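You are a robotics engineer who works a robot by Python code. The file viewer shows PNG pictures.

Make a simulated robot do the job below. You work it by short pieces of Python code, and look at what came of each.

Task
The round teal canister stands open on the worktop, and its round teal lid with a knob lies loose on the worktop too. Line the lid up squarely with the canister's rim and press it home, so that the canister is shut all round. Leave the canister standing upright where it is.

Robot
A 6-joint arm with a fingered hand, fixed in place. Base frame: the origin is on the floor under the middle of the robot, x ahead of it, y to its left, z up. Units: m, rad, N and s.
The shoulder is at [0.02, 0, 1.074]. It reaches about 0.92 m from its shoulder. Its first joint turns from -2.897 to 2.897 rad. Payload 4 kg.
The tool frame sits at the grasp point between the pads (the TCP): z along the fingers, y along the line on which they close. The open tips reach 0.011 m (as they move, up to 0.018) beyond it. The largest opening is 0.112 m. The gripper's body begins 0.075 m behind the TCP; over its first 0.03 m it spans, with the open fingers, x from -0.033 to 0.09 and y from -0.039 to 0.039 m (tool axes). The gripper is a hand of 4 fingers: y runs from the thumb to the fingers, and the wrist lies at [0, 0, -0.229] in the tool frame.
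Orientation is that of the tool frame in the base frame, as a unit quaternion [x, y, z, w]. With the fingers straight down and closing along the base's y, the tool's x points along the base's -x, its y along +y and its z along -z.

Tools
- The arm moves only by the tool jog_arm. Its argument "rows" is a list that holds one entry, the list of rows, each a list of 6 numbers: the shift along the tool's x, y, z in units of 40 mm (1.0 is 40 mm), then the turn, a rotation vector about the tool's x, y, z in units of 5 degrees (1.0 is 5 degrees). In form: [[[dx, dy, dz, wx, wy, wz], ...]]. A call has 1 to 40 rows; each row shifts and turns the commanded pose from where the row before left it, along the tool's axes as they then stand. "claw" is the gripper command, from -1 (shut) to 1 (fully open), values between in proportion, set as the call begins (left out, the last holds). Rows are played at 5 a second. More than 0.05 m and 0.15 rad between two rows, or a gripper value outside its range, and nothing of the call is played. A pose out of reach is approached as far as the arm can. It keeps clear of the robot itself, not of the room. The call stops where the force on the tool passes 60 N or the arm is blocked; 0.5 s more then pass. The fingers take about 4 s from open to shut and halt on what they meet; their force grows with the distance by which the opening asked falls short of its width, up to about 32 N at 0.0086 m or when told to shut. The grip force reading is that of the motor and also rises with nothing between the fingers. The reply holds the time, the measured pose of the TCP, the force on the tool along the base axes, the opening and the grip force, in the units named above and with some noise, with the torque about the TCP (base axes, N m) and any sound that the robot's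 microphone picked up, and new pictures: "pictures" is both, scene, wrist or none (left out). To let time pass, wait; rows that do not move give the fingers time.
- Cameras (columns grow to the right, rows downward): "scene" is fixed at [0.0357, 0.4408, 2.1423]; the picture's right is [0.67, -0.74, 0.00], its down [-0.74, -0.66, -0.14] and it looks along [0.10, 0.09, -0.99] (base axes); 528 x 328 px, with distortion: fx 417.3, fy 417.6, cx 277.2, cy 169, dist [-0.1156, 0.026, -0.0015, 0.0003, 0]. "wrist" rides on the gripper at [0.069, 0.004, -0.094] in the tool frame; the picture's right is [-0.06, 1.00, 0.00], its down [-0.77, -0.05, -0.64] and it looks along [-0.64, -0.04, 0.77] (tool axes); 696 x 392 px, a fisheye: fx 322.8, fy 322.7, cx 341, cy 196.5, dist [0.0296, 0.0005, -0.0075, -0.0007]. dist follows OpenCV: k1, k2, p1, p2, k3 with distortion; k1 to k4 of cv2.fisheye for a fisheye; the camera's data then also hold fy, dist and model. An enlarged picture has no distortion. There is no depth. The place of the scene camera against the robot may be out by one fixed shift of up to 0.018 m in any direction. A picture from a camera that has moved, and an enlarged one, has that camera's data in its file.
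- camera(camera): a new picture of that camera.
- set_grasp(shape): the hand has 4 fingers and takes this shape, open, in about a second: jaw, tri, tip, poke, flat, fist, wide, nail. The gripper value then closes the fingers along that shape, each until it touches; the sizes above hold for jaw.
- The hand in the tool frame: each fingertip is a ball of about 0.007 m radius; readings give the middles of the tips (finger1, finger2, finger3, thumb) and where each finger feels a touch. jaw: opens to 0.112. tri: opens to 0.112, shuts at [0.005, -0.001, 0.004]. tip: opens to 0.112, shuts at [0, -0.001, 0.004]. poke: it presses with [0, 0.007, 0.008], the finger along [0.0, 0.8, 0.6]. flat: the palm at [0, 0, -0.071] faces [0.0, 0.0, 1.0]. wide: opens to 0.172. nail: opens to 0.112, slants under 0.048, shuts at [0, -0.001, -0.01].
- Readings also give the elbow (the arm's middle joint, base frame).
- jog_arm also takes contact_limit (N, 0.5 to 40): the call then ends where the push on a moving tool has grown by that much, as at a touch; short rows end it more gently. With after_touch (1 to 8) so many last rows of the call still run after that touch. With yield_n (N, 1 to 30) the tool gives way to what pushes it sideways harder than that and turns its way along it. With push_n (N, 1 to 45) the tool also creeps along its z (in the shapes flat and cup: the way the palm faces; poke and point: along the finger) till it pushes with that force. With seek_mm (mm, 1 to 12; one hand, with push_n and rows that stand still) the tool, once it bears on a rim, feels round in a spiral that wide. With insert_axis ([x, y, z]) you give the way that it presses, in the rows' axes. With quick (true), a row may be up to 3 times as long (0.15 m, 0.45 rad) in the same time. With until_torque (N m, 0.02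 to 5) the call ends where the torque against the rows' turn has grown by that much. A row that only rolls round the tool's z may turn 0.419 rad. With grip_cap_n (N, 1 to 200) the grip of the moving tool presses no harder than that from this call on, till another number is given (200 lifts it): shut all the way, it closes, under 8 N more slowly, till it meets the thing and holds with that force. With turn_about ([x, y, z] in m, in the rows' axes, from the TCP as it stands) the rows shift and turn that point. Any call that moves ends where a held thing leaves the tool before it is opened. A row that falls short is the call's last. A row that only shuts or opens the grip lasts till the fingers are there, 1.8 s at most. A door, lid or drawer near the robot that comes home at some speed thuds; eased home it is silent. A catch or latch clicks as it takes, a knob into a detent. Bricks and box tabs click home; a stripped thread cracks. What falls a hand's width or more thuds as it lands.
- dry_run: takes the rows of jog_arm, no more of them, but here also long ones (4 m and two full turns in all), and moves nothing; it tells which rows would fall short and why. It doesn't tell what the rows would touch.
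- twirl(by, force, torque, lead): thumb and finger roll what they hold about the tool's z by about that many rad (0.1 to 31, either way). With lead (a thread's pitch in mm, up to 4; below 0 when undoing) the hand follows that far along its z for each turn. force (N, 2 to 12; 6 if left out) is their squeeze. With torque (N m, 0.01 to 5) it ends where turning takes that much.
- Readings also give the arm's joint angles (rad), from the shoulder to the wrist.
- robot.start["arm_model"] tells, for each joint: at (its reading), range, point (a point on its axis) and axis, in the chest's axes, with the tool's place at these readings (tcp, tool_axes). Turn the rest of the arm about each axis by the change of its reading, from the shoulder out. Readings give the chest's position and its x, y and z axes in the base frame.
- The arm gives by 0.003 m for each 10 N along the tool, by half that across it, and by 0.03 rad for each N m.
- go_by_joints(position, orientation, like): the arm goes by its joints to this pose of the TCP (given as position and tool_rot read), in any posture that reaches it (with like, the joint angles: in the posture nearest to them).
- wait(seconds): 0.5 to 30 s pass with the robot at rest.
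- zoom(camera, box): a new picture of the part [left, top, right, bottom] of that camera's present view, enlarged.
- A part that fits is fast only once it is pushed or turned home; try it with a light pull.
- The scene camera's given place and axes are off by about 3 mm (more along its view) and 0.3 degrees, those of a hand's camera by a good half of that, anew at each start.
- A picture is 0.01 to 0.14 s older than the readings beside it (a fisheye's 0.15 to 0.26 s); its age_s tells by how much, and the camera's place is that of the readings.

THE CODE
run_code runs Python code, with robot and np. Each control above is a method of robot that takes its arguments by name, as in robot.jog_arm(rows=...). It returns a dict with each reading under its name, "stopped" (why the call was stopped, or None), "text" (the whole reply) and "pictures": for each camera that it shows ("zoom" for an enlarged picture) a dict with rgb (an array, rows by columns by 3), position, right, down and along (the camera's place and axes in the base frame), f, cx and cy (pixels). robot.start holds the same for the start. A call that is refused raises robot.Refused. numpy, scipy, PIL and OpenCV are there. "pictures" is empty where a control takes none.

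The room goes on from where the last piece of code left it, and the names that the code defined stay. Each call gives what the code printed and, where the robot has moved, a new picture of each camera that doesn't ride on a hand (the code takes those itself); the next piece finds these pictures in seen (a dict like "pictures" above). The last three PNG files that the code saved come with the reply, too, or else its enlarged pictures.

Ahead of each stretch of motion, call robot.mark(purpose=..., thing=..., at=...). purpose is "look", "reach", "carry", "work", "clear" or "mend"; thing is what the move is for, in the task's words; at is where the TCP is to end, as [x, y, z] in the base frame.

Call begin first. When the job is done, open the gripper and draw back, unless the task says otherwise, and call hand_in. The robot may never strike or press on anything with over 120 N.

Request:
begin()

```text
The code runs in /workdir/runs/start0.
clock: 0.0
position: [0.1182, 0.3567, 1.209]
tool_rot: [0.0, 1.0, 0.0, 0.0]
force: [-0.4, 0.0, 0.0]
torque: [0.0, -0.01, 0.02]
grip_width: 0.1119
grip_force: 0.0
shape: jaw
fingertips: [[0.0191, 0.0619, 0.0052], [0.0002, 0.062, 0.0057], [-0.0196, 0.0619, 0.0039], [0.0004, -0.0634, 0.003]]
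joint angles: [-1.299, 0.08, 0.0, 1.682, 0.0, 1.379, -0.272]
elbow: [0.0404, 0.0656, 1.4609]
chest position: [-0.0011, 0.0002, 1.0742]
chest axes: [[1.0, 0.0, 0.0], [0.0, 1.0, 0.0], [0.0, 0.0, 1.0]]
at 0 s; pictures: scene
```

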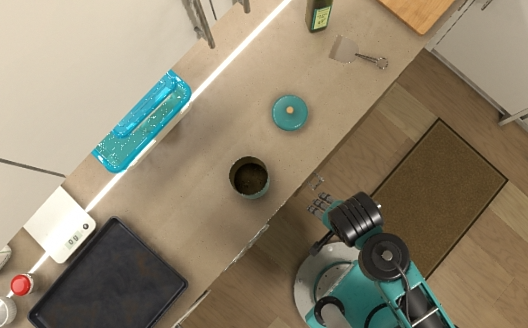

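```python
import json
print({k:v for k,v in robot.start.items() if k not in('pictures',)})
from PIL import Image
s=robot.start['pictures']['scene']
print({k:v for k,v in s.items() if k!='rgb'})
z1=robot.zoom(camera='scene',box=[200,80,340,220])
print(z1['text'])
Image.fromarray(z1['pictures']['zoom']['rgb']).save('z1.png')
w=robot.camera(camera='wrist')
print(w['text'])
Image.fromarray(w['pictures']['wrist']['rgb']).save('w.png')
Image.fromarray(s['rgb']).resize((1584,984),Image.LANCZOS).save('s.png')
```

```text
{'stopped': None, 'text': 'clock: 0.0\nposition: [0.1182, 0.3567, 1.209]\ntool_rot: [0.0, 1.0, 0.0, 0.0]\nforce: [-0.4, 0.0, 0.0]\ntorque: [0.0, -0.01, 0.02]\ngrip_width: 0.1119\ngrip_force: 0.0\nshape: jaw\nfingertips: [[0.0191, 0.0619, 0.0052], [0.0002, 0.062, 0.0057], [-0.0196, 0.0619, 0.0039], [0.0004, -0.0634, 0.003]]\njoint angles: [-1.299, 0.08, 0.0, 1.682, 0.0, 1.379, -0.272]\nelbow: [0.0404, 0.0656, 1.4609]\nchest position: [-0.0011, 0.0002, 1.0742]\nchest axes: [[1.0, 0.0, 0.0], [0.0, 1.0, 0.0], [0.0, 0.0, 1.0]]', 'clock': 0.0, 'position': [0.1182, 0.3567, 1.209], 'tool_rot': [0.0, 1.0, 0.0, 0.0], 'force': [-0.4, 0.0, 0.0], 'torque': [0.0, -0.01, 0.02], 'grip_width': 0.1119, 'grip_force': 0.0, 'shape': 'jaw', 'fingertips': [[0.0191, 0.0619, 0.0052], [0.0002, 0.062, 0.0057], [-0.0196, 0.0619, 0.0039], [0.0004, -0.0634, 0.003]], 'joint angles': [-1.299, 0.08, 0.0, 1.682, 0.0, 1.379, -0.272], 'elbow': [0.0404, 0.0656, 1.4609], 'chest position': [-0.0011, 0.0002, 1.0742], 'chest axes': [[1.0, 0.0, 0.0], [0.0, 1.0, 0.0], [0.0, 0.0, 1.0]], 'arm_model': {'at': [-1.2987, 0.07994, 0.0, 1.68267, -0.00017, 1.37898, -0.2721], 'range': [[-2.86234, 2.86234], [-1.46608, 2.05949], [0.0, 0.0], [0.03491, 2.56563], [-1.46608, 1.46608], [-2.00713, 2.00713], [-3.00197, 3.00197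]], 'point': [[0.02, 0.0, -0.1647], [0.02, 0.0, 0.0], [0.0225, 0.009, 0.1162], [0.0383, 0.0657, 0.3843], [0.0993, 0.2842, 0.3782], [0.1198, 0.3576, 0.3634], [0.1198, 0.3576, 0.2934]], 'axis': [[0.0, 0.0, -1.0], [-0.9632, 0.2688, 0.0], [0.0, 0.0, 0.0], [-0.9632, 0.2688, 0.0], [-0.0513, -0.1836, -0.9817], [-0.9632, 0.2686, 0.0], [0.0, 0.0001, -1.0]], 'slides': [False, False, False, False, False, False, False], 'tcp': [0.1198, 0.3576, 0.1346], 'tool_axes': [[-1.0, -0.0001, 0.0], [-0.0001, 1.0, 0.0001], [0.0, 0.0001, -1.0]]}}
{'position': array([0.0357, 0.4408, 2.1423]), 'right': array([ 0.6699, -0.7425,  0.    ]), 'down': array([-0.7354, -0.6635, -0.1378]), 'along': array([ 0.1023,  0.0923, -0.9905]), 'f': 417.3, 'cx': 277.2, 'cy': 169.0, 'fy': 417.6, 'dist': array([-0.1156,  0.026 , -0.0015,  0.0003,  0.    ]), 'model': 'radial', 'age_s': 0.111}
2.33 times; it has an f, cx and cy of its own
taken
at 0 s; pictures: z1.png, w.png, s.png
```

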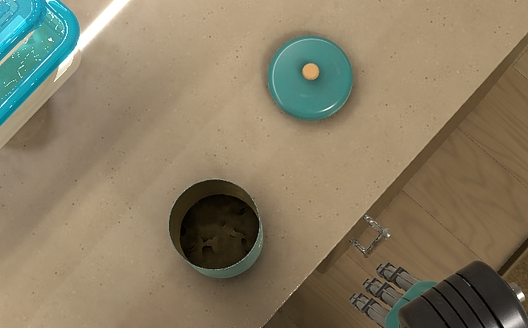

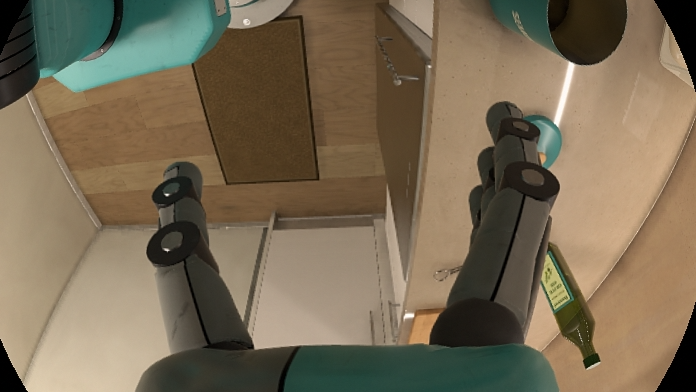

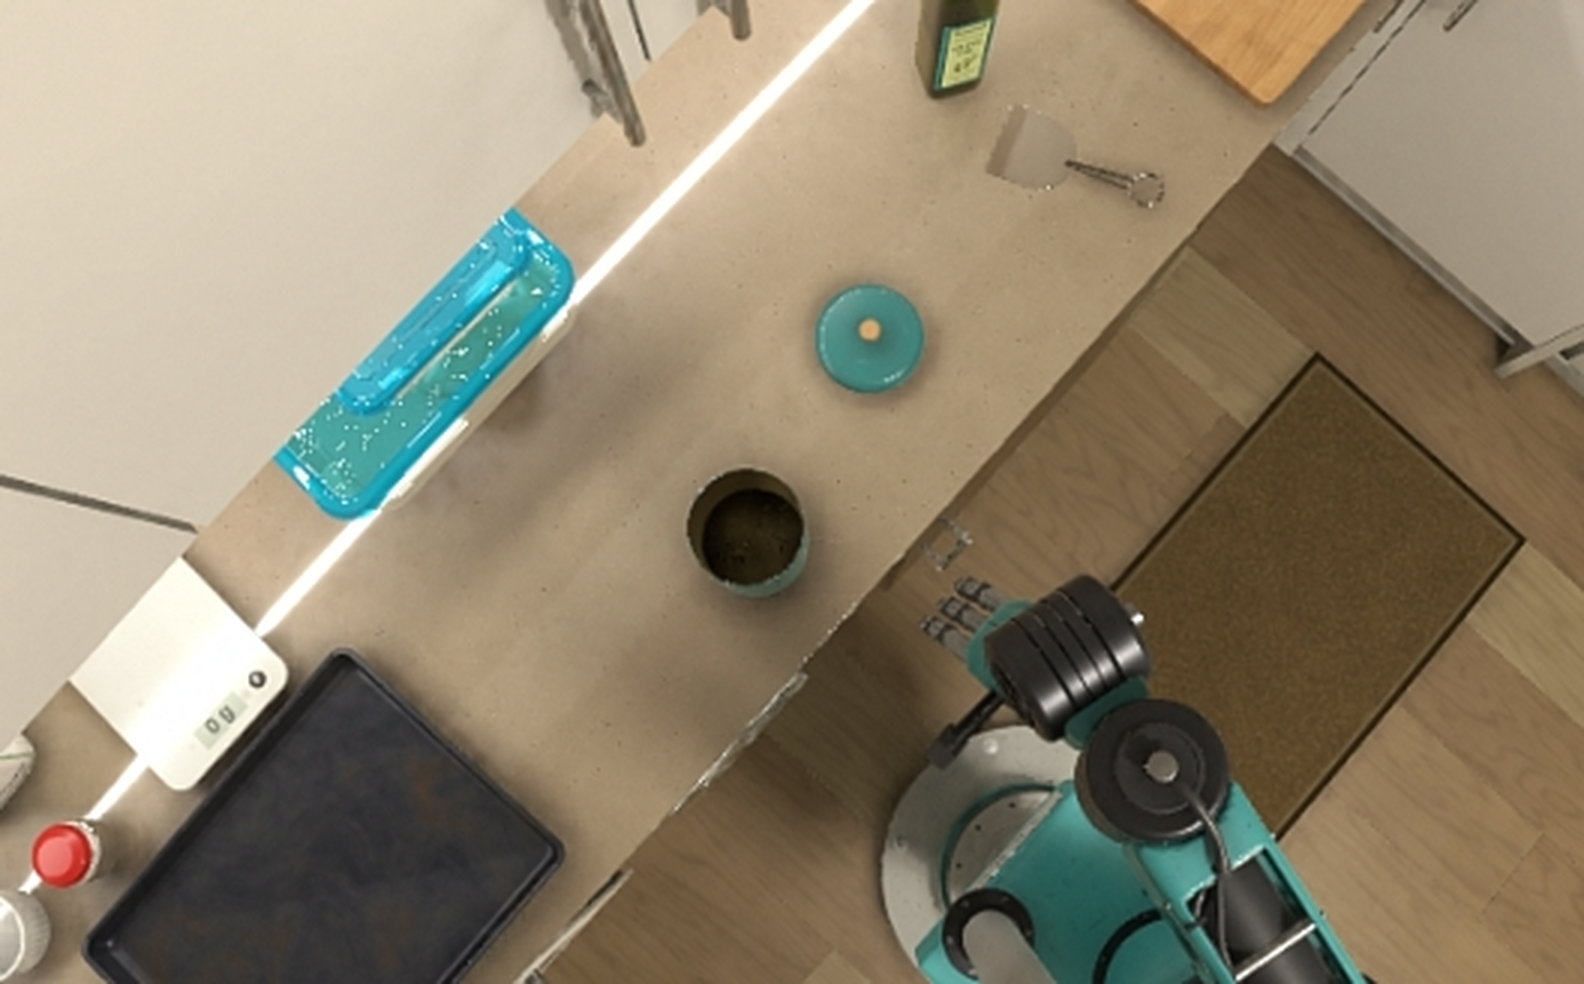

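```python
import cv2
from scipy.spatial.transform import Rotation as R
def meta(p): return {k:v for k,v in p.items() if k!='rgb'}
W0=w['pictures']['wrist']; print(meta(W0))
def zoom(cam,box,name=None):
    r=robot.zoom(camera=cam,box=box); p=r['pictures']['zoom']
    if name: 
        im=Image.fromarray(p['rgb']); im.resize((im.width*2,im.height*2),Image.LANCZOS).save(name)
    print(r['text'],p['rgb'].shape,meta(p)); return p
ZL=zoom('scene',[250,88,330,138],'zl.png')
ZC=zoom('scene',[208,151,292,204],'zc.png')
ZW=zoom('wrist',[470,0,680,200],'zw.png')
```

```text
{'position': array([0.0501, 0.3613, 1.3025]), 'right': array([ 6.500e-02,  9.979e-01, -1.000e-04]), 'down': array([ 0.7652, -0.0498,  0.6418]), 'along': array([ 0.6404, -0.0419, -0.7669]), 'f': 322.8, 'cx': 341.0, 'cy': 196.5, 'fy': 322.7, 'dist': array([ 0.0296,  0.0005, -0.0075, -0.0007]), 'model': 'fisheye', 'age_s': 0.185}
6.51 times; it has an f, cx and cy of its own (328, 528, 3) {'position': array([0.0357, 0.4408, 2.1423]), 'right': array([ 0.6699, -0.7425,  0.    ]), 'down': array([-0.7354, -0.6635, -0.1378]), 'along': array([ 0.1023,  0.0923, -0.9905]), 'f': 2718.3, 'cx': 180.2, 'cy': 530.1, 'age_s': 0.111}
6.18 times; it has an f, cx and cy of its own (328, 528, 3) {'position': array([0.0357, 0.4408, 2.1423]), 'right': array([ 0.6699, -0.7425,  0.    ]), 'down': array([-0.7354, -0.6635, -0.1378]), 'along': array([ 0.1023,  0.0923, -0.9905]), 'f': 2578.9, 'cx': 432.8, 'cy': 111.1, 'age_s': 0.111}
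1.00 times; it has an f, cx and cy of its own (696, 696, 3) {'position': array([0.0501, 0.3613, 1.3025]), 'right': array([ 6.500e-02,  9.979e-01, -1.000e-04]), 'down': array([ 0.7652, -0.0498,  0.6418]), 'along': array([ 0.6404, -0.0419, -0.7669]), 'f': 322.0, 'cx': 5.3, 'cy': 690.4, 'age_s': 0.185}
at 0 s; pictures: zl.png, zc.png, zw.png
```

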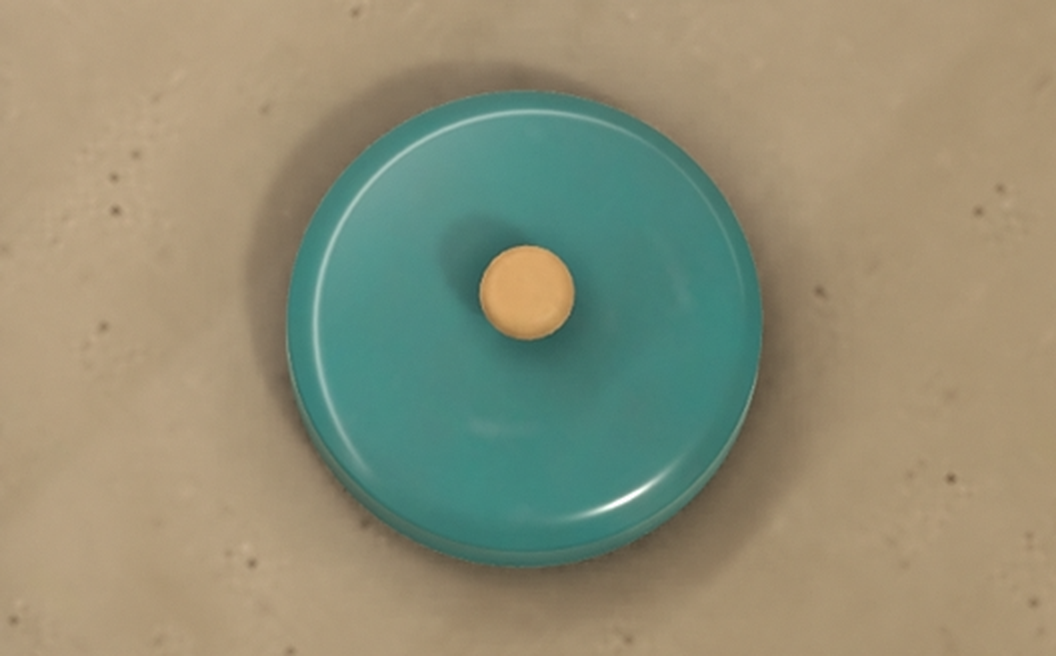

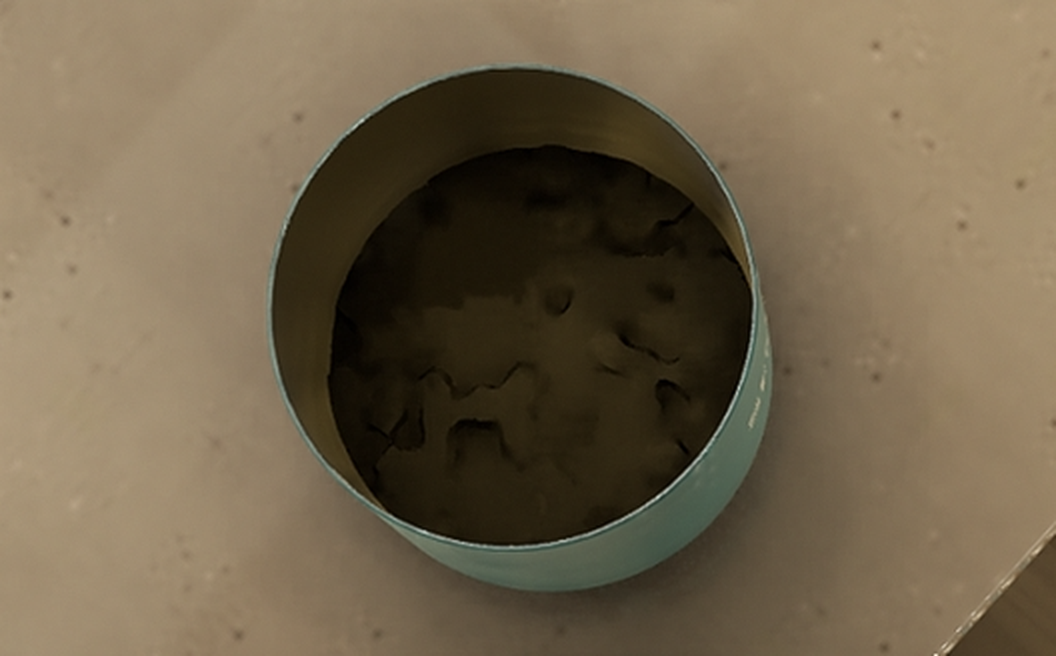

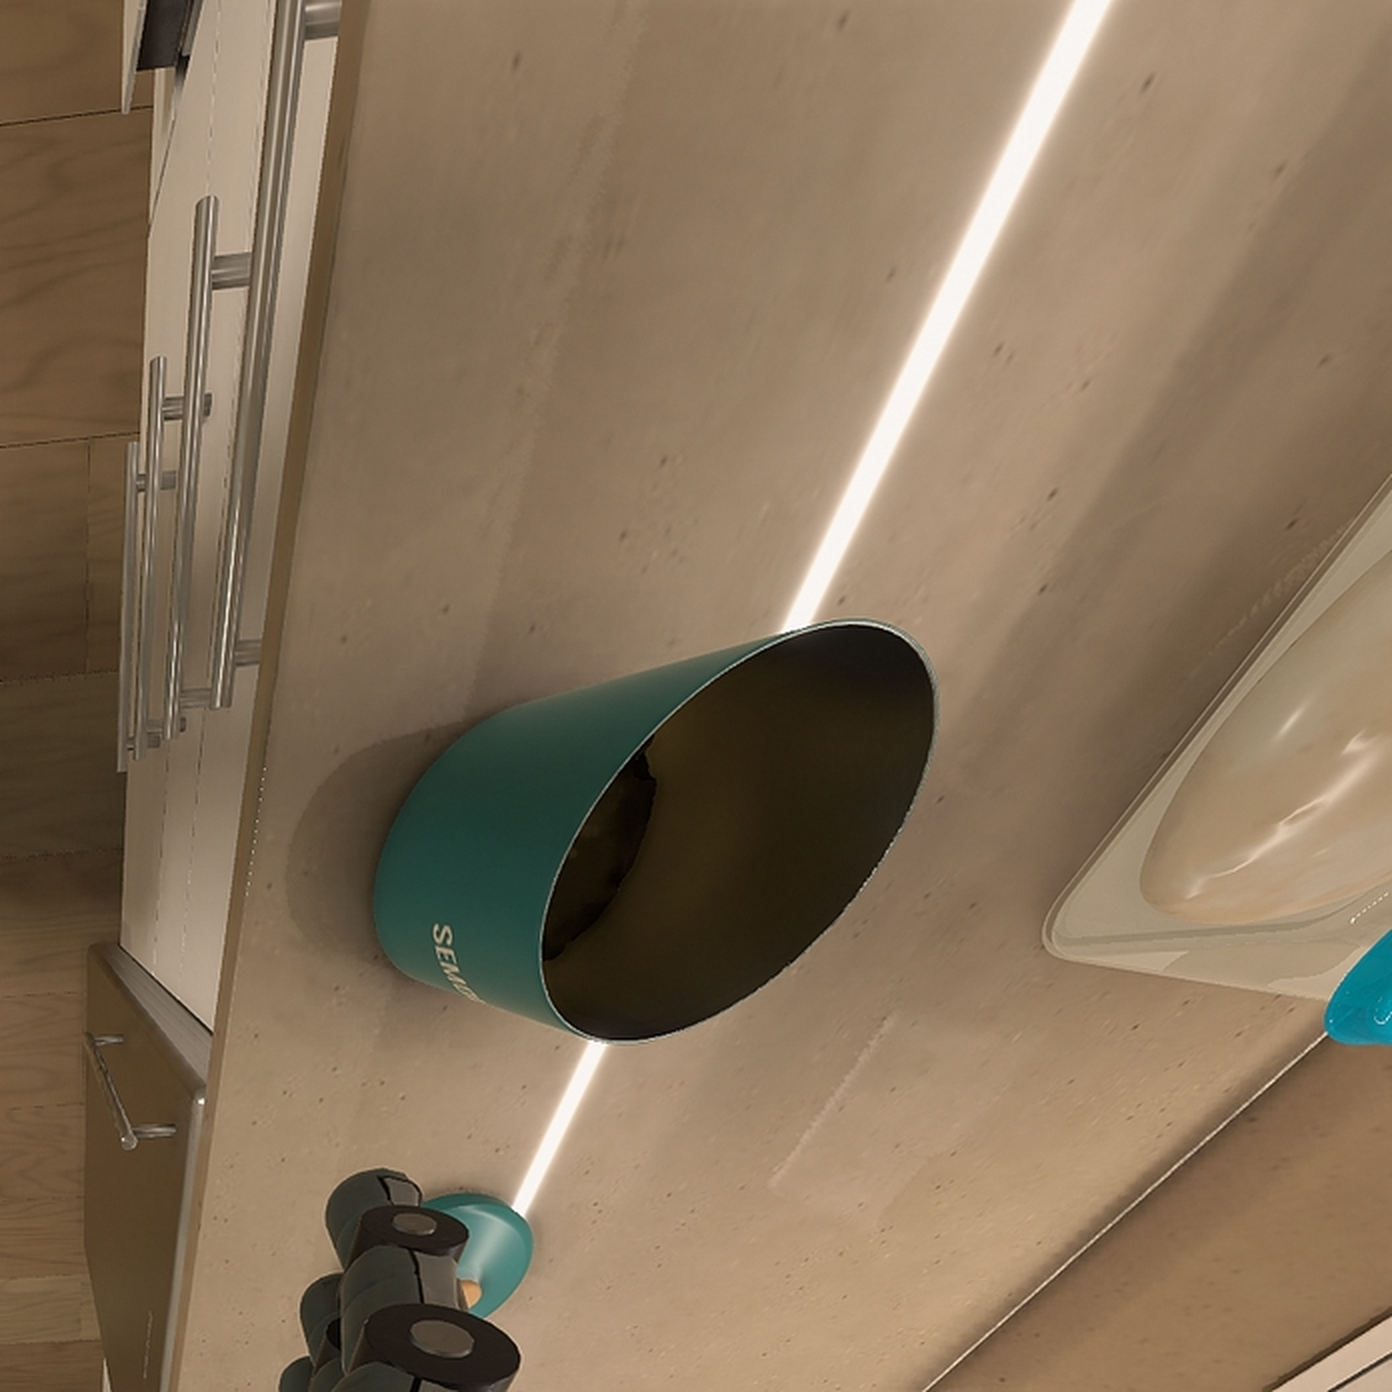

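```python
from scipy.optimize import least_squares
from scipy.ndimage import map_coordinates, gaussian_filter
def ray(p,uv):
    uv=np.atleast_2d(np.array(uv,float))
    fy=p.get('fy',p['f'])
    if 'dist' in p and p.get('model')=='fisheye':
        K=np.array([[p['f'],0,p['cx']],[0,fy,p['cy']],[0,0,1]])
        xd=(uv[:,0]-p['cx'])/p['f']; yd=(uv[:,1]-p['cy'])/fy
        td=np.hypot(xd,yd); t=td.copy(); k=p['dist']
        for _ in range(30): t=td/(1+k[0]*t**2+k[1]*t**4+k[2]*t**6+k[3]*t**8)
        s=np.sin(t)/np.maximum(td,1e-9)
        d=np.c_[xd*s,yd*s,np.cos(t)]
    elif 'dist' in p:
        K=np.array([[p['f'],0,p['cx']],[0,fy,p['cy']],[0,0,1]])
        n=cv2.undistortPoints(uv.reshape(-1,1,2),K,np.array(p['dist'])).reshape(-1,2)
        d=np.c_[n,np.ones(len(n))]
    else:
        d=np.c_[(uv[:,0]-p['cx'])/p['f'],(uv[:,1]-p['cy'])/fy,np.ones(len(uv))]
    M=np.array([p['right'],p['down'],p['along']])
    d=d@M; return d/np.linalg.norm(d,axis=1,keepdims=True)
def proj(p,X,off=np.zeros(3)):
    X=np.atleast_2d(X)-(p['position']+off)
    M=np.array([p['right'],p['down'],p['along']]); c=X@M.T
    fy=p.get('fy',p['f'])
    if 'dist' in p and p.get('model')=='fisheye':
        r=np.hypot(c[:,0],c[:,1]); t=np.arctan2(r,c[:,2]); k=p['dist']
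        td=t*(1+k[0]*t**2+k[1]*t**4+k[2]*t**6+k[3]*t**8); s=td/np.maximum(r,1e-9)
        return np.c_[p['cx']+p['f']*c[:,0]*s,p['cy']+fy*c[:,1]*s]
    x=c[:,0]/c[:,2]; y=c[:,1]/c[:,2]
    if 'dist' in p:
        k1,k2,p1,p2,k3=p['dist']; r2=x*x+y*y; g=1+k1*r2+k2*r2**2+k3*r2**3
        x,y=x*g+2*p1*x*y+p2*(r2+2*x*x), y*g+p1*(r2+2*y*y)+2*p2*x*y
    return np.c_[p['cx']+p['f']*x,p['cy']+fy*y]
def onz(p,uv,z,off=np.zeros(3)):
    d=ray(p,uv); o=p['position']+off; return o+d*((z-o[2])/d[:,2])[:,None]
def circ(c,r,n=180):
    a=np.linspace(0,2*np.pi,n,endpoint=False); return np.c_[c[0]+r*np.cos(a),c[1]+r*np.sin(a),np.full(n,c[2])]
def fitc(P):
    A=np.c_[2*P[:,0],2*P[:,1],np.ones(len(P))]; b=(P[:,:2]**2).sum(1); s=np.linalg.lstsq(A,b,rcond=None)[0]
    r=np.sqrt(s[2]+s[0]**2+s[1]**2); return s[:2],r,np.std(np.hypot(*(P[:,:2]-s[:2]).T))
h=lambda a:(np.array(a,float)+.5)/2-.5
rimS=h([[517,66],[270,310],[756,300],[510,547],[345,135],[690,142],[384,514],[670,490]])
rimW=h([[860,620],[937,700],[905,825],[790,965],[620,1044],[541,950],[590,812],[700,690],[780,636],[565,1023]])
for z in [0.95,1.0,1.03,1.05,1.08,1.1]:
    print(z,fitc(onz(ZC,rimS,z)),fitc(onz(ZW,rimW,z)))
```

```text
0.95 (array([0.08921816, 0.59991054]), np.float64(0.05653096799593252), np.float64(0.00016050378510689214)) (array([0.07736014, 0.66330092]), np.float64(0.06838324918987927), np.float64(0.0005392512147966556))
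1.0 (array([0.08697384, 0.59323812]), np.float64(0.05416029920468959), np.float64(0.0001537729377904983)) (array([0.07349345, 0.62046391]), np.float64(0.05868349753173889), np.float64(0.00046276168078294576))
1.03 (array([0.08562724, 0.58923467]), np.float64(0.052737897929945085), np.float64(0.00014973442940064606)) (array([0.07117344, 0.5947617 ]), np.float64(0.05286364653685784), np.float64(0.00041686796037470415))
1.05 (array([0.08472951, 0.5865657 ]), np.float64(0.051789630413445524), np.float64(0.00014704209047408567)) (array([0.06962677, 0.5776269 ]), np.float64(0.04898374587360056), np.float64(0.0003862721467692336))
1.08 (array([0.08338292, 0.58256225]), np.float64(0.050367229138703104), np.float64(0.00014300358208424615)) (array([0.06730675, 0.55192469]), np.float64(0.043163894878716365), np.float64(0.0003403784263610047))
1.1 (array([0.08248519, 0.57989328]), np.float64(0.049418961622206346), np.float64(0.00014031124315769223)) (array([0.06576008, 0.53478989]), np.float64(0.03928399421545944), np.float64(0.00030978261275552686))
at 0 s; pictures: none, as the robot has not moved
```

```python
botW=h([[375,900],[380,865],[402,812],[441,755],[385,955],[490,717]])
botS=h([[550,591],[650,570],[720,506],[760,430],[772,370],[470,577]])
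for z in [0.87,0.88,0.89,0.9,0.91,0.92]:
    P=onz(ZW,botW,z); Q=onz(ZC,botS,z)
    print(z,np.round(np.hypot(P[:,0]-.0712,P[:,1]-.5948),4),np.round(np.hypot(Q[:,0]-.0856,Q[:,1]-.5892),4))
lidS=h([[525,90],[287,325],[763,320],[356,160],[690,156],[525,551]])
off=np.array([-.0144,.0055,0])
for z in [0.9,0.91,0.92,0.93,0.94,0.95]:
    print(z,fitc(onz(ZL,lidS,z,off)), fitc(onz(ZL,h([[527,245],[480,292],[575,292],[527,339]]),z,off)))
ZW2=zoom('wrist',[505,100,585,185],'zw2.png')
```

```text
0.87 [0.0424 0.0412 0.0416 0.0467 0.049  0.0519] [0.0512 0.0516 0.0506 0.0517 0.0535 0.0521]
0.88 [0.0463 0.0457 0.0457 0.0491 0.0506 0.0521] [0.0518 0.0524 0.0513 0.0522 0.0537 0.0525]
0.89 [0.0504 0.0501 0.0498 0.0518 0.0526 0.0528] [0.0525 0.0533 0.0521 0.0526 0.0538 0.0528]
0.9 [0.0545 0.0546 0.054  0.0548 0.055  0.054 ] [0.0532 0.0541 0.0528 0.053  0.054  0.0532]
0.91 [0.0587 0.059  0.0583 0.058  0.0578 0.0557] [0.0539 0.0549 0.0536 0.0535 0.0542 0.0536]
0.92 [0.0629 0.0635 0.0626 0.0615 0.0608 0.0579] [0.0546 0.0557 0.0543 0.054  0.0544 0.054 ]
0.9 (array([0.30614489, 0.65124692]), np.float64(0.05580599574225406), np.float64(0.00015753276772173077)) (array([0.31148502, 0.65531143]), np.float64(0.011285675266348539), np.float64(0.00010670420738798988))
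0.91 (array([0.30385201, 0.64959719]), np.float64(0.055356780611106306), np.float64(0.00015626469424737772)) (array([0.30914915, 0.65362897]), np.float64(0.011194830258982689), np.float64(0.00010584528275309271))
0.92 (array([0.30155912, 0.64794745]), np.float64(0.05490756547996094), np.float64(0.00015499662077298314)) (array([0.30681328, 0.65194652]), np.float64(0.011103985251582946), np.float64(0.00010498635811825269))
0.93 (array([0.29926624, 0.64629771]), np.float64(0.054458350348811406), np.float64(0.00015372854729861745)) (array([0.30447741, 0.65026406]), np.float64(0.011013140244206436), np.float64(0.000104127433483401))
0.94 (array([0.29697336, 0.64464797]), np.float64(0.05400913521767147), np.float64(0.00015246047382427207)) (array([0.30214154, 0.64858161]), np.float64(0.010922295236841033), np.float64(0.00010326850884854109))
0.95 (array([0.29468047, 0.64299824]), np.float64(0.05355992008652428), np.float64(0.0001511924003498634)) (array([0.29980567, 0.64689915]), np.float64(0.01083145022945883), np.float64(0.00010240958421368562))
5.34 times; it has an f, cx and cy of its own (696, 696, 3) {'position': array([0.0501, 0.3613, 1.3025]), 'right': array([ 6.500e-02,  9.979e-01, -1.000e-04]), 'down': array([ 0.7652, -0.0498,  0.6418]), 'along': array([ 0.6404, -0.0419, -0.7669]), 'f': 1723.3, 'cx': -951.8, 'cy': 707.0, 'age_s': 0.185}
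at 0 s; pictures: zw2.png
```

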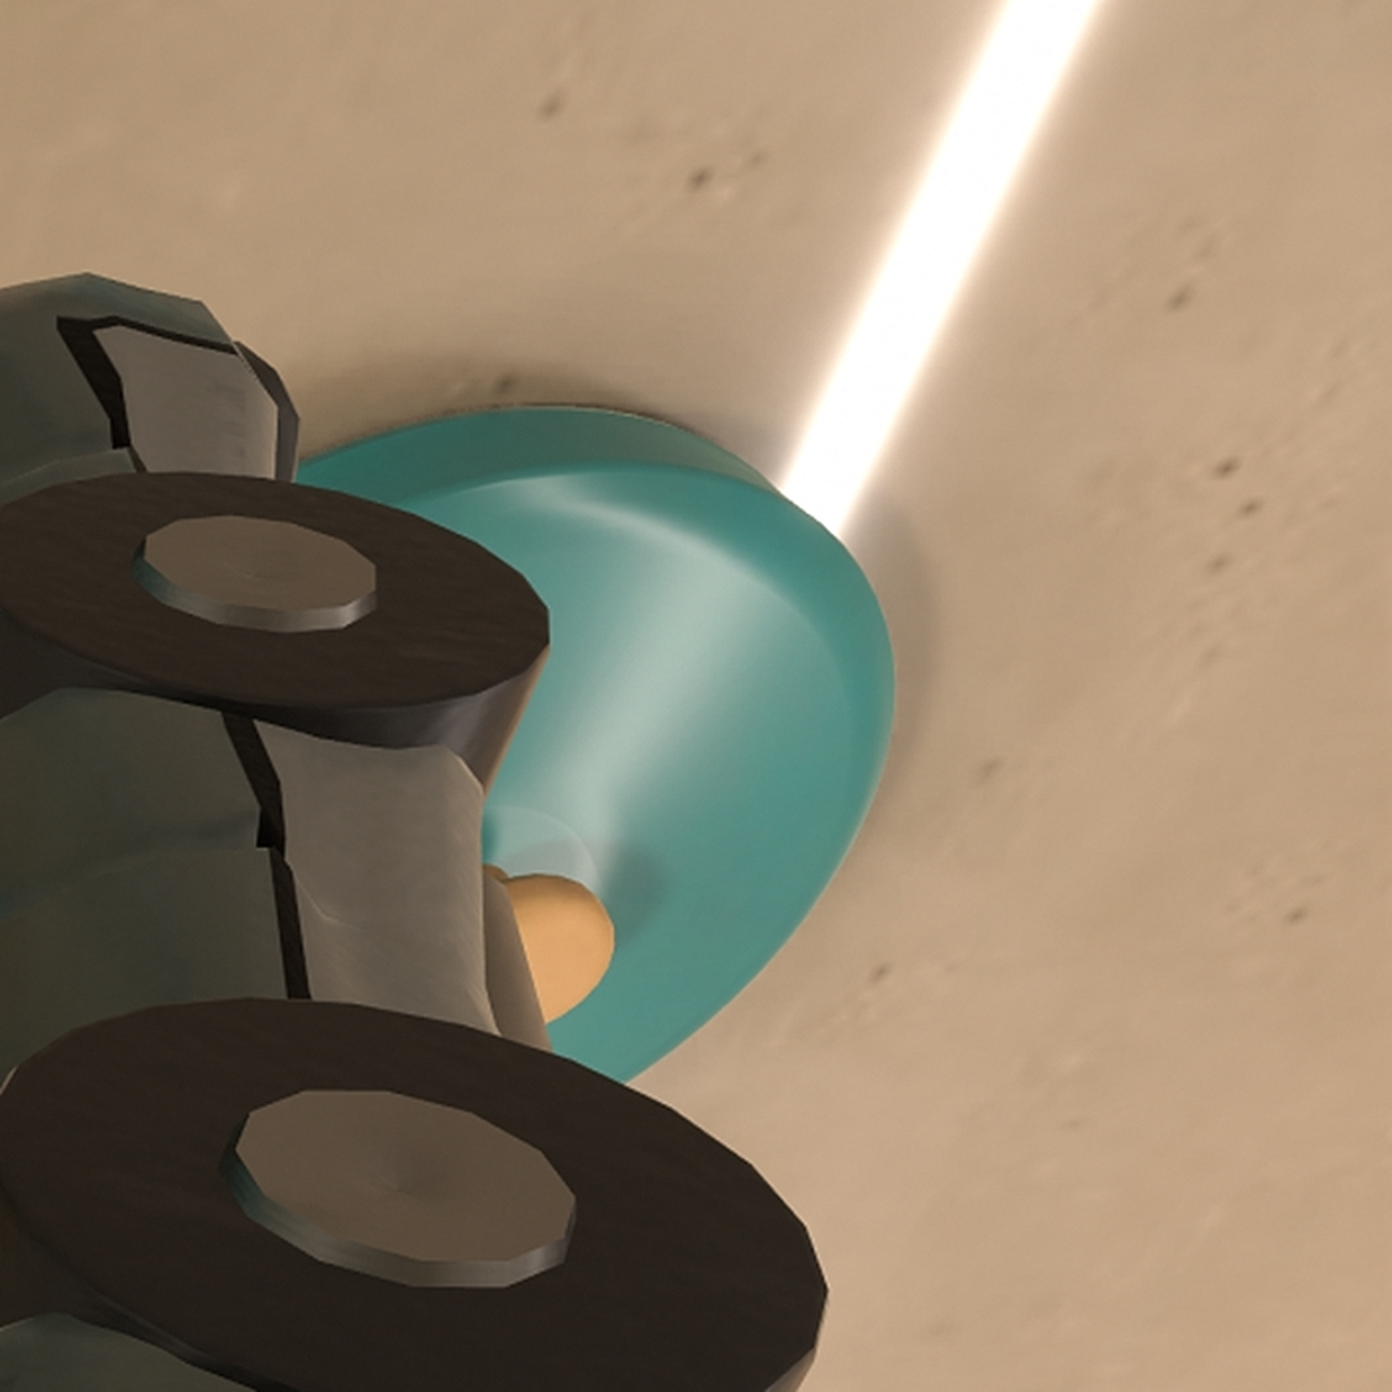

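```python
from scipy.spatial.transform import Slerp
cmdP=np.array(robot.start['position']); cmdR=R.from_quat(robot.start['tool_rot'])
def rows_for(Ps,Rs,P0=None,R0=None):
    p=cmdP if P0 is None else P0; r=cmdR if R0 is None else R0; out=[]
    for P,Q in zip(Ps,Rs):
        d=r.inv().apply(P-p)/0.04; wv=(r.inv()*Q).as_rotvec()/np.radians(5)
        out.append([float(x) for x in np.r_[d,wv]]); p,r=P,Q
    return out
def bez(ctrl,n):
    ctrl=np.array(ctrl,float); t=np.linspace(0,1,400)
    pts=np.repeat(ctrl[None],400,0)
    while pts.shape[1]>1: pts=pts[:,:-1]*(1-t)[:,None,None]+pts[:,1:]*t[:,None,None]
    pts=pts[:,0]; L=np.r_[0,np.cumsum(np.linalg.norm(np.diff(pts,axis=0),axis=1))]
    u=np.arange(1,n+1)/n; s=3*u**2-2*u**3
    return np.c_[[np.interp(s*L[-1],L,pts[:,i]) for i in range(3)]].T,s
def plan(ctrl,Rt,n):
    Ps,s=bez([cmdP]+list(ctrl),n); sl=Slerp([0,1],R.concatenate([cmdR,Rt])); Rs=[sl(min(x,1)) for x in s]
    return rows_for(Ps,Rs),Ps[-1],Rt
def go(ctrl,Rt,n,**kw):
    global cmdP,cmdR
    rows,P,Q=plan(ctrl,Rt,n); r=robot.jog_arm(rows=[rows],**kw); cmdP,cmdR=P,Q
    print(r['text']); return r
RG=R.from_euler('z',-90,degrees=True)*cmdR
print(RG.as_matrix().round(3))
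ctrl=[[0.29,0.63,1.15],[0.303,0.649,1.03]]
rows,_,_=plan(ctrl,RG,18)
d=robot.dry_run(rows=[rows]); print(d['text'])
```

```text
[[-0.  1.  0.]
 [ 1.  0.  0.]
 [ 0.  0. -1.]]
would fall short: row 12, 13, 14, 15 (row 12: the arm is stretched; short by 0.013 m and 0.052 rad; no clear posture reaches the last pose from here; it does with the tool turned by [0.524, 0.0, 0.0] rad about the base axes)
fingertips at the last pose, as now bent (base frame): [[0.366, 0.669, 1.025], [0.367, 0.65, 1.025], [0.367, 0.631, 1.025], [0.241, 0.65, 1.027]]
at 0 s; pictures: scene
```

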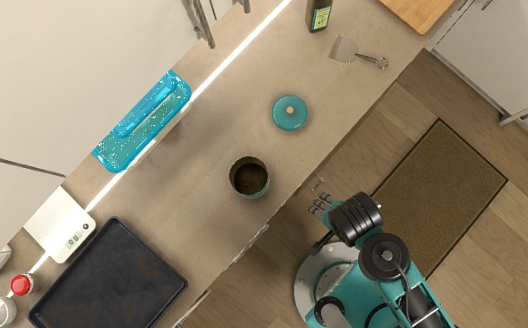

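```python
R0=R.from_quat(robot.start['tool_rot'])
def ori(yaw,tilt): return R.from_euler('z',yaw,degrees=True)*R0*R.from_euler('y',-tilt,degrees=True)
for tilt in (6,7,8,9,10):
    RG=ori(66.4,tilt); G=np.array([0.303,0.649,0.94]); zt=RG.apply([0,0,1])
    pre=G-0.06*zt
    rows,_,_=plan([G-0.19*zt,pre],RG,18)
    rows+=rows_for([G,G+[0,0,0.03],np.array([0.22,0.62,1.10]),np.array([0.071,0.595,1.11]),np.array([0.071,0.595,1.05])],[RG]*5,pre,RG)
    print(tilt,pre.round(3),robot.dry_run(rows=[rows])['text'])
```

```text
6 [0.3   0.643 1.   ] would fall short: row 16 (row 16: the arm is stretched; short by 0.009 m and 0.017 rad; another posture of the arm reaches the last pose)
fingertips at the last pose, as now bent (base frame): [[0.008, 0.604, 1.043], [0.016, 0.621, 1.045], [0.024, 0.638, 1.047], [0.131, 0.571, 1.047]]
7 [0.3   0.642 1.   ] every row is in reach
fingertips at the last pose, as now bent (base frame): [[0.009, 0.604, 1.043], [0.016, 0.621, 1.045], [0.024, 0.639, 1.047], [0.132, 0.571, 1.047]]
8 [0.3   0.641 0.999] every row is in reach
fingertips at the last pose, as now bent (base frame): [[0.009, 0.604, 1.043], [0.016, 0.621, 1.045], [0.024, 0.638, 1.048], [0.131, 0.57, 1.047]]
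9 [0.299 0.64  0.999] every row is in reach
fingertips at the last pose, as now bent (base frame): [[0.009, 0.604, 1.042], [0.016, 0.622, 1.045], [0.024, 0.639, 1.048], [0.131, 0.571, 1.047]]
10 [0.299 0.639 0.999] every row is in reach
fingertips at the last pose, as now bent (base frame): [[0.009, 0.605, 1.042], [0.016, 0.622, 1.045], [0.024, 0.639, 1.048], [0.131, 0.571, 1.047]]
at 0 s; pictures: scene
```

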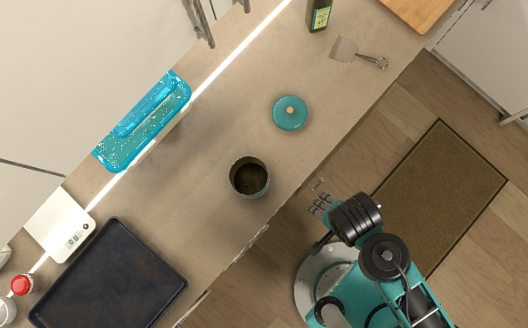

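```python
RG=ori(66.4,8); G=np.array([0.303,0.649,0.94]); zt=RG.apply([0,0,1]); pre=G-0.06*zt
robot.mark(purpose='reach',thing='round teal lid with a knob',at=[float(x) for x in pre])
r1=go([G-0.19*zt,pre],RG,18,claw=-0.1)
W1=robot.camera(camera='wrist')['pictures']['wrist']; print(meta(W1))
def sv(p,name,k=2):
    im=Image.fromarray(p['rgb']); im.resize((im.width*k,im.height*k),Image.LANCZOS).save(name)
sv(W1,'w1.png')
```

```text
clock: 4.1
position: [0.3009, 0.6417, 1.0009]
tool_rot: [-0.545, 0.836, 0.039, 0.057]
force: [-0.4, -0.2, 0.4]
torque: [0.03, 0.0, -0.03]
grip_width: 0.0506
grip_force: 0.1
shape: jaw
fingertips: [[0.0182, 0.0312, 0.0035], [0.0007, 0.0308, 0.0045], [-0.019, 0.0313, 0.0045], [-0.0001, -0.0345, 0.0031]]
joint angles: [-1.155, 1.117, 0.0, 0.525, -0.019, 1.361, -1.552]
elbow: [0.1662, 0.3337, 1.2116]
joints allow a turn about the tool's z of: [4.538, -1.396]
chest position: [-0.0011, 0.0002, 1.0742]
chest axes: [[1.0, 0.0, 0.0], [0.0, 1.0, 0.0], [0.0, 0.0, 1.0]]
{'position': array([0.264 , 0.5675, 1.0835]), 'right': array([-0.8872,  0.4613,  0.0115]), 'down': array([0.3171, 0.5914, 0.7414]), 'along': array([ 0.3352,  0.6614, -0.671 ]), 'f': 322.8, 'cx': 341.0, 'cy': 196.5, 'fy': 322.7, 'dist': array([ 0.0296,  0.0005, -0.0075, -0.0007]), 'model': 'fisheye', 'age_s': 0.17}
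at 4 s; pictures: scene, w1.png
```

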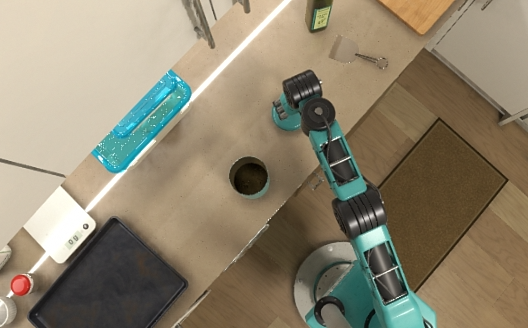

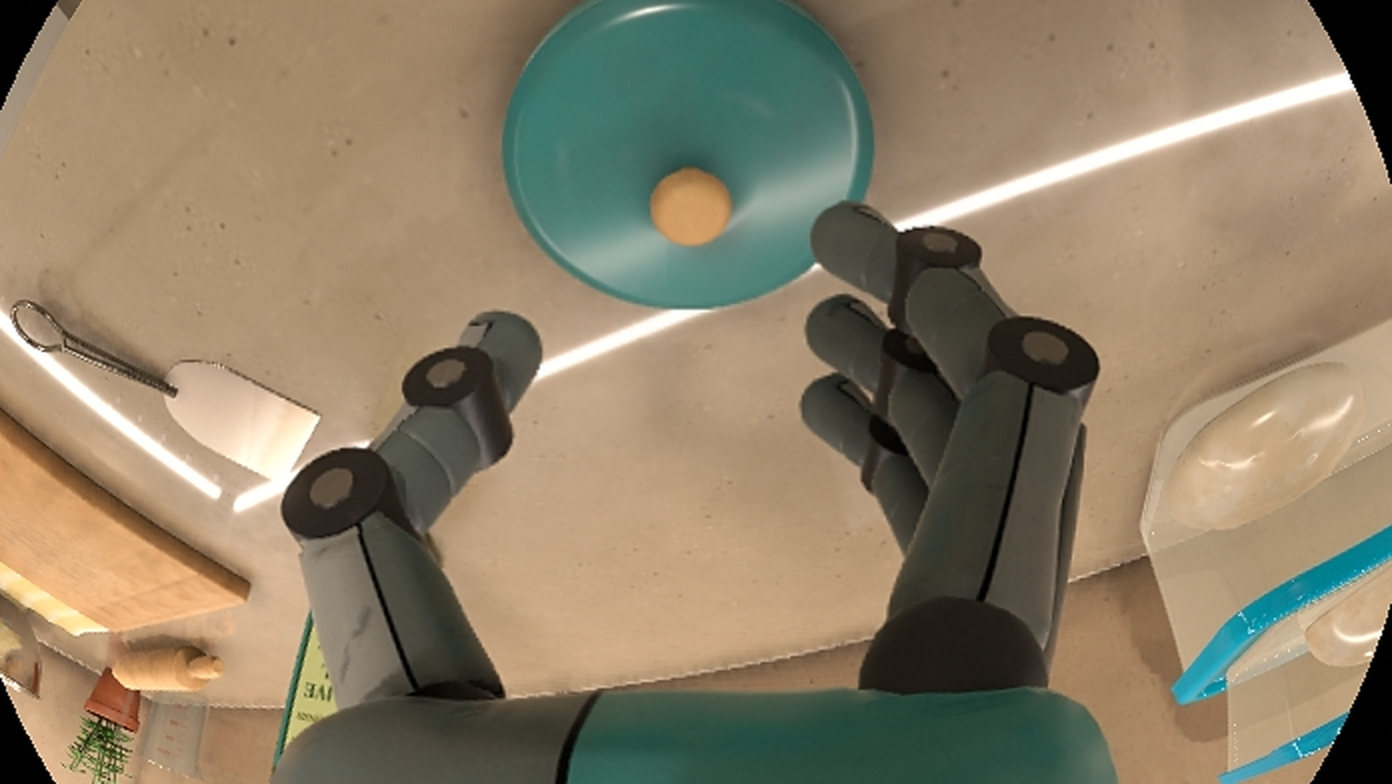

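```python
ZW3=zoom('wrist',[235,0,455,160],'zw3.png')
ZW4=zoom('wrist',[310,65,380,135],'zw4.png')
```

```text
2.68 times; it has an f, cx and cy of its own (696, 696, 3) {'position': array([0.264 , 0.5675, 1.0835]), 'right': array([-0.8872,  0.4613,  0.0115]), 'down': array([0.3171, 0.5914, 0.7414]), 'along': array([ 0.3352,  0.6614, -0.671 ]), 'f': 865.9, 'cx': 334.2, 'cy': 709.0, 'age_s': 0.17}
8.04 times; it has an f, cx and cy of its own (696, 696, 3) {'position': array([0.264 , 0.5675, 1.0835]), 'right': array([-0.8872,  0.4613,  0.0115]), 'down': array([0.3171, 0.5914, 0.7414]), 'along': array([ 0.3352,  0.6614, -0.671 ]), 'f': 2596.4, 'cx': 313.6, 'cy': 1157.5, 'age_s': 0.17}
at 4 s; pictures: zw3.png, zw4.png
```

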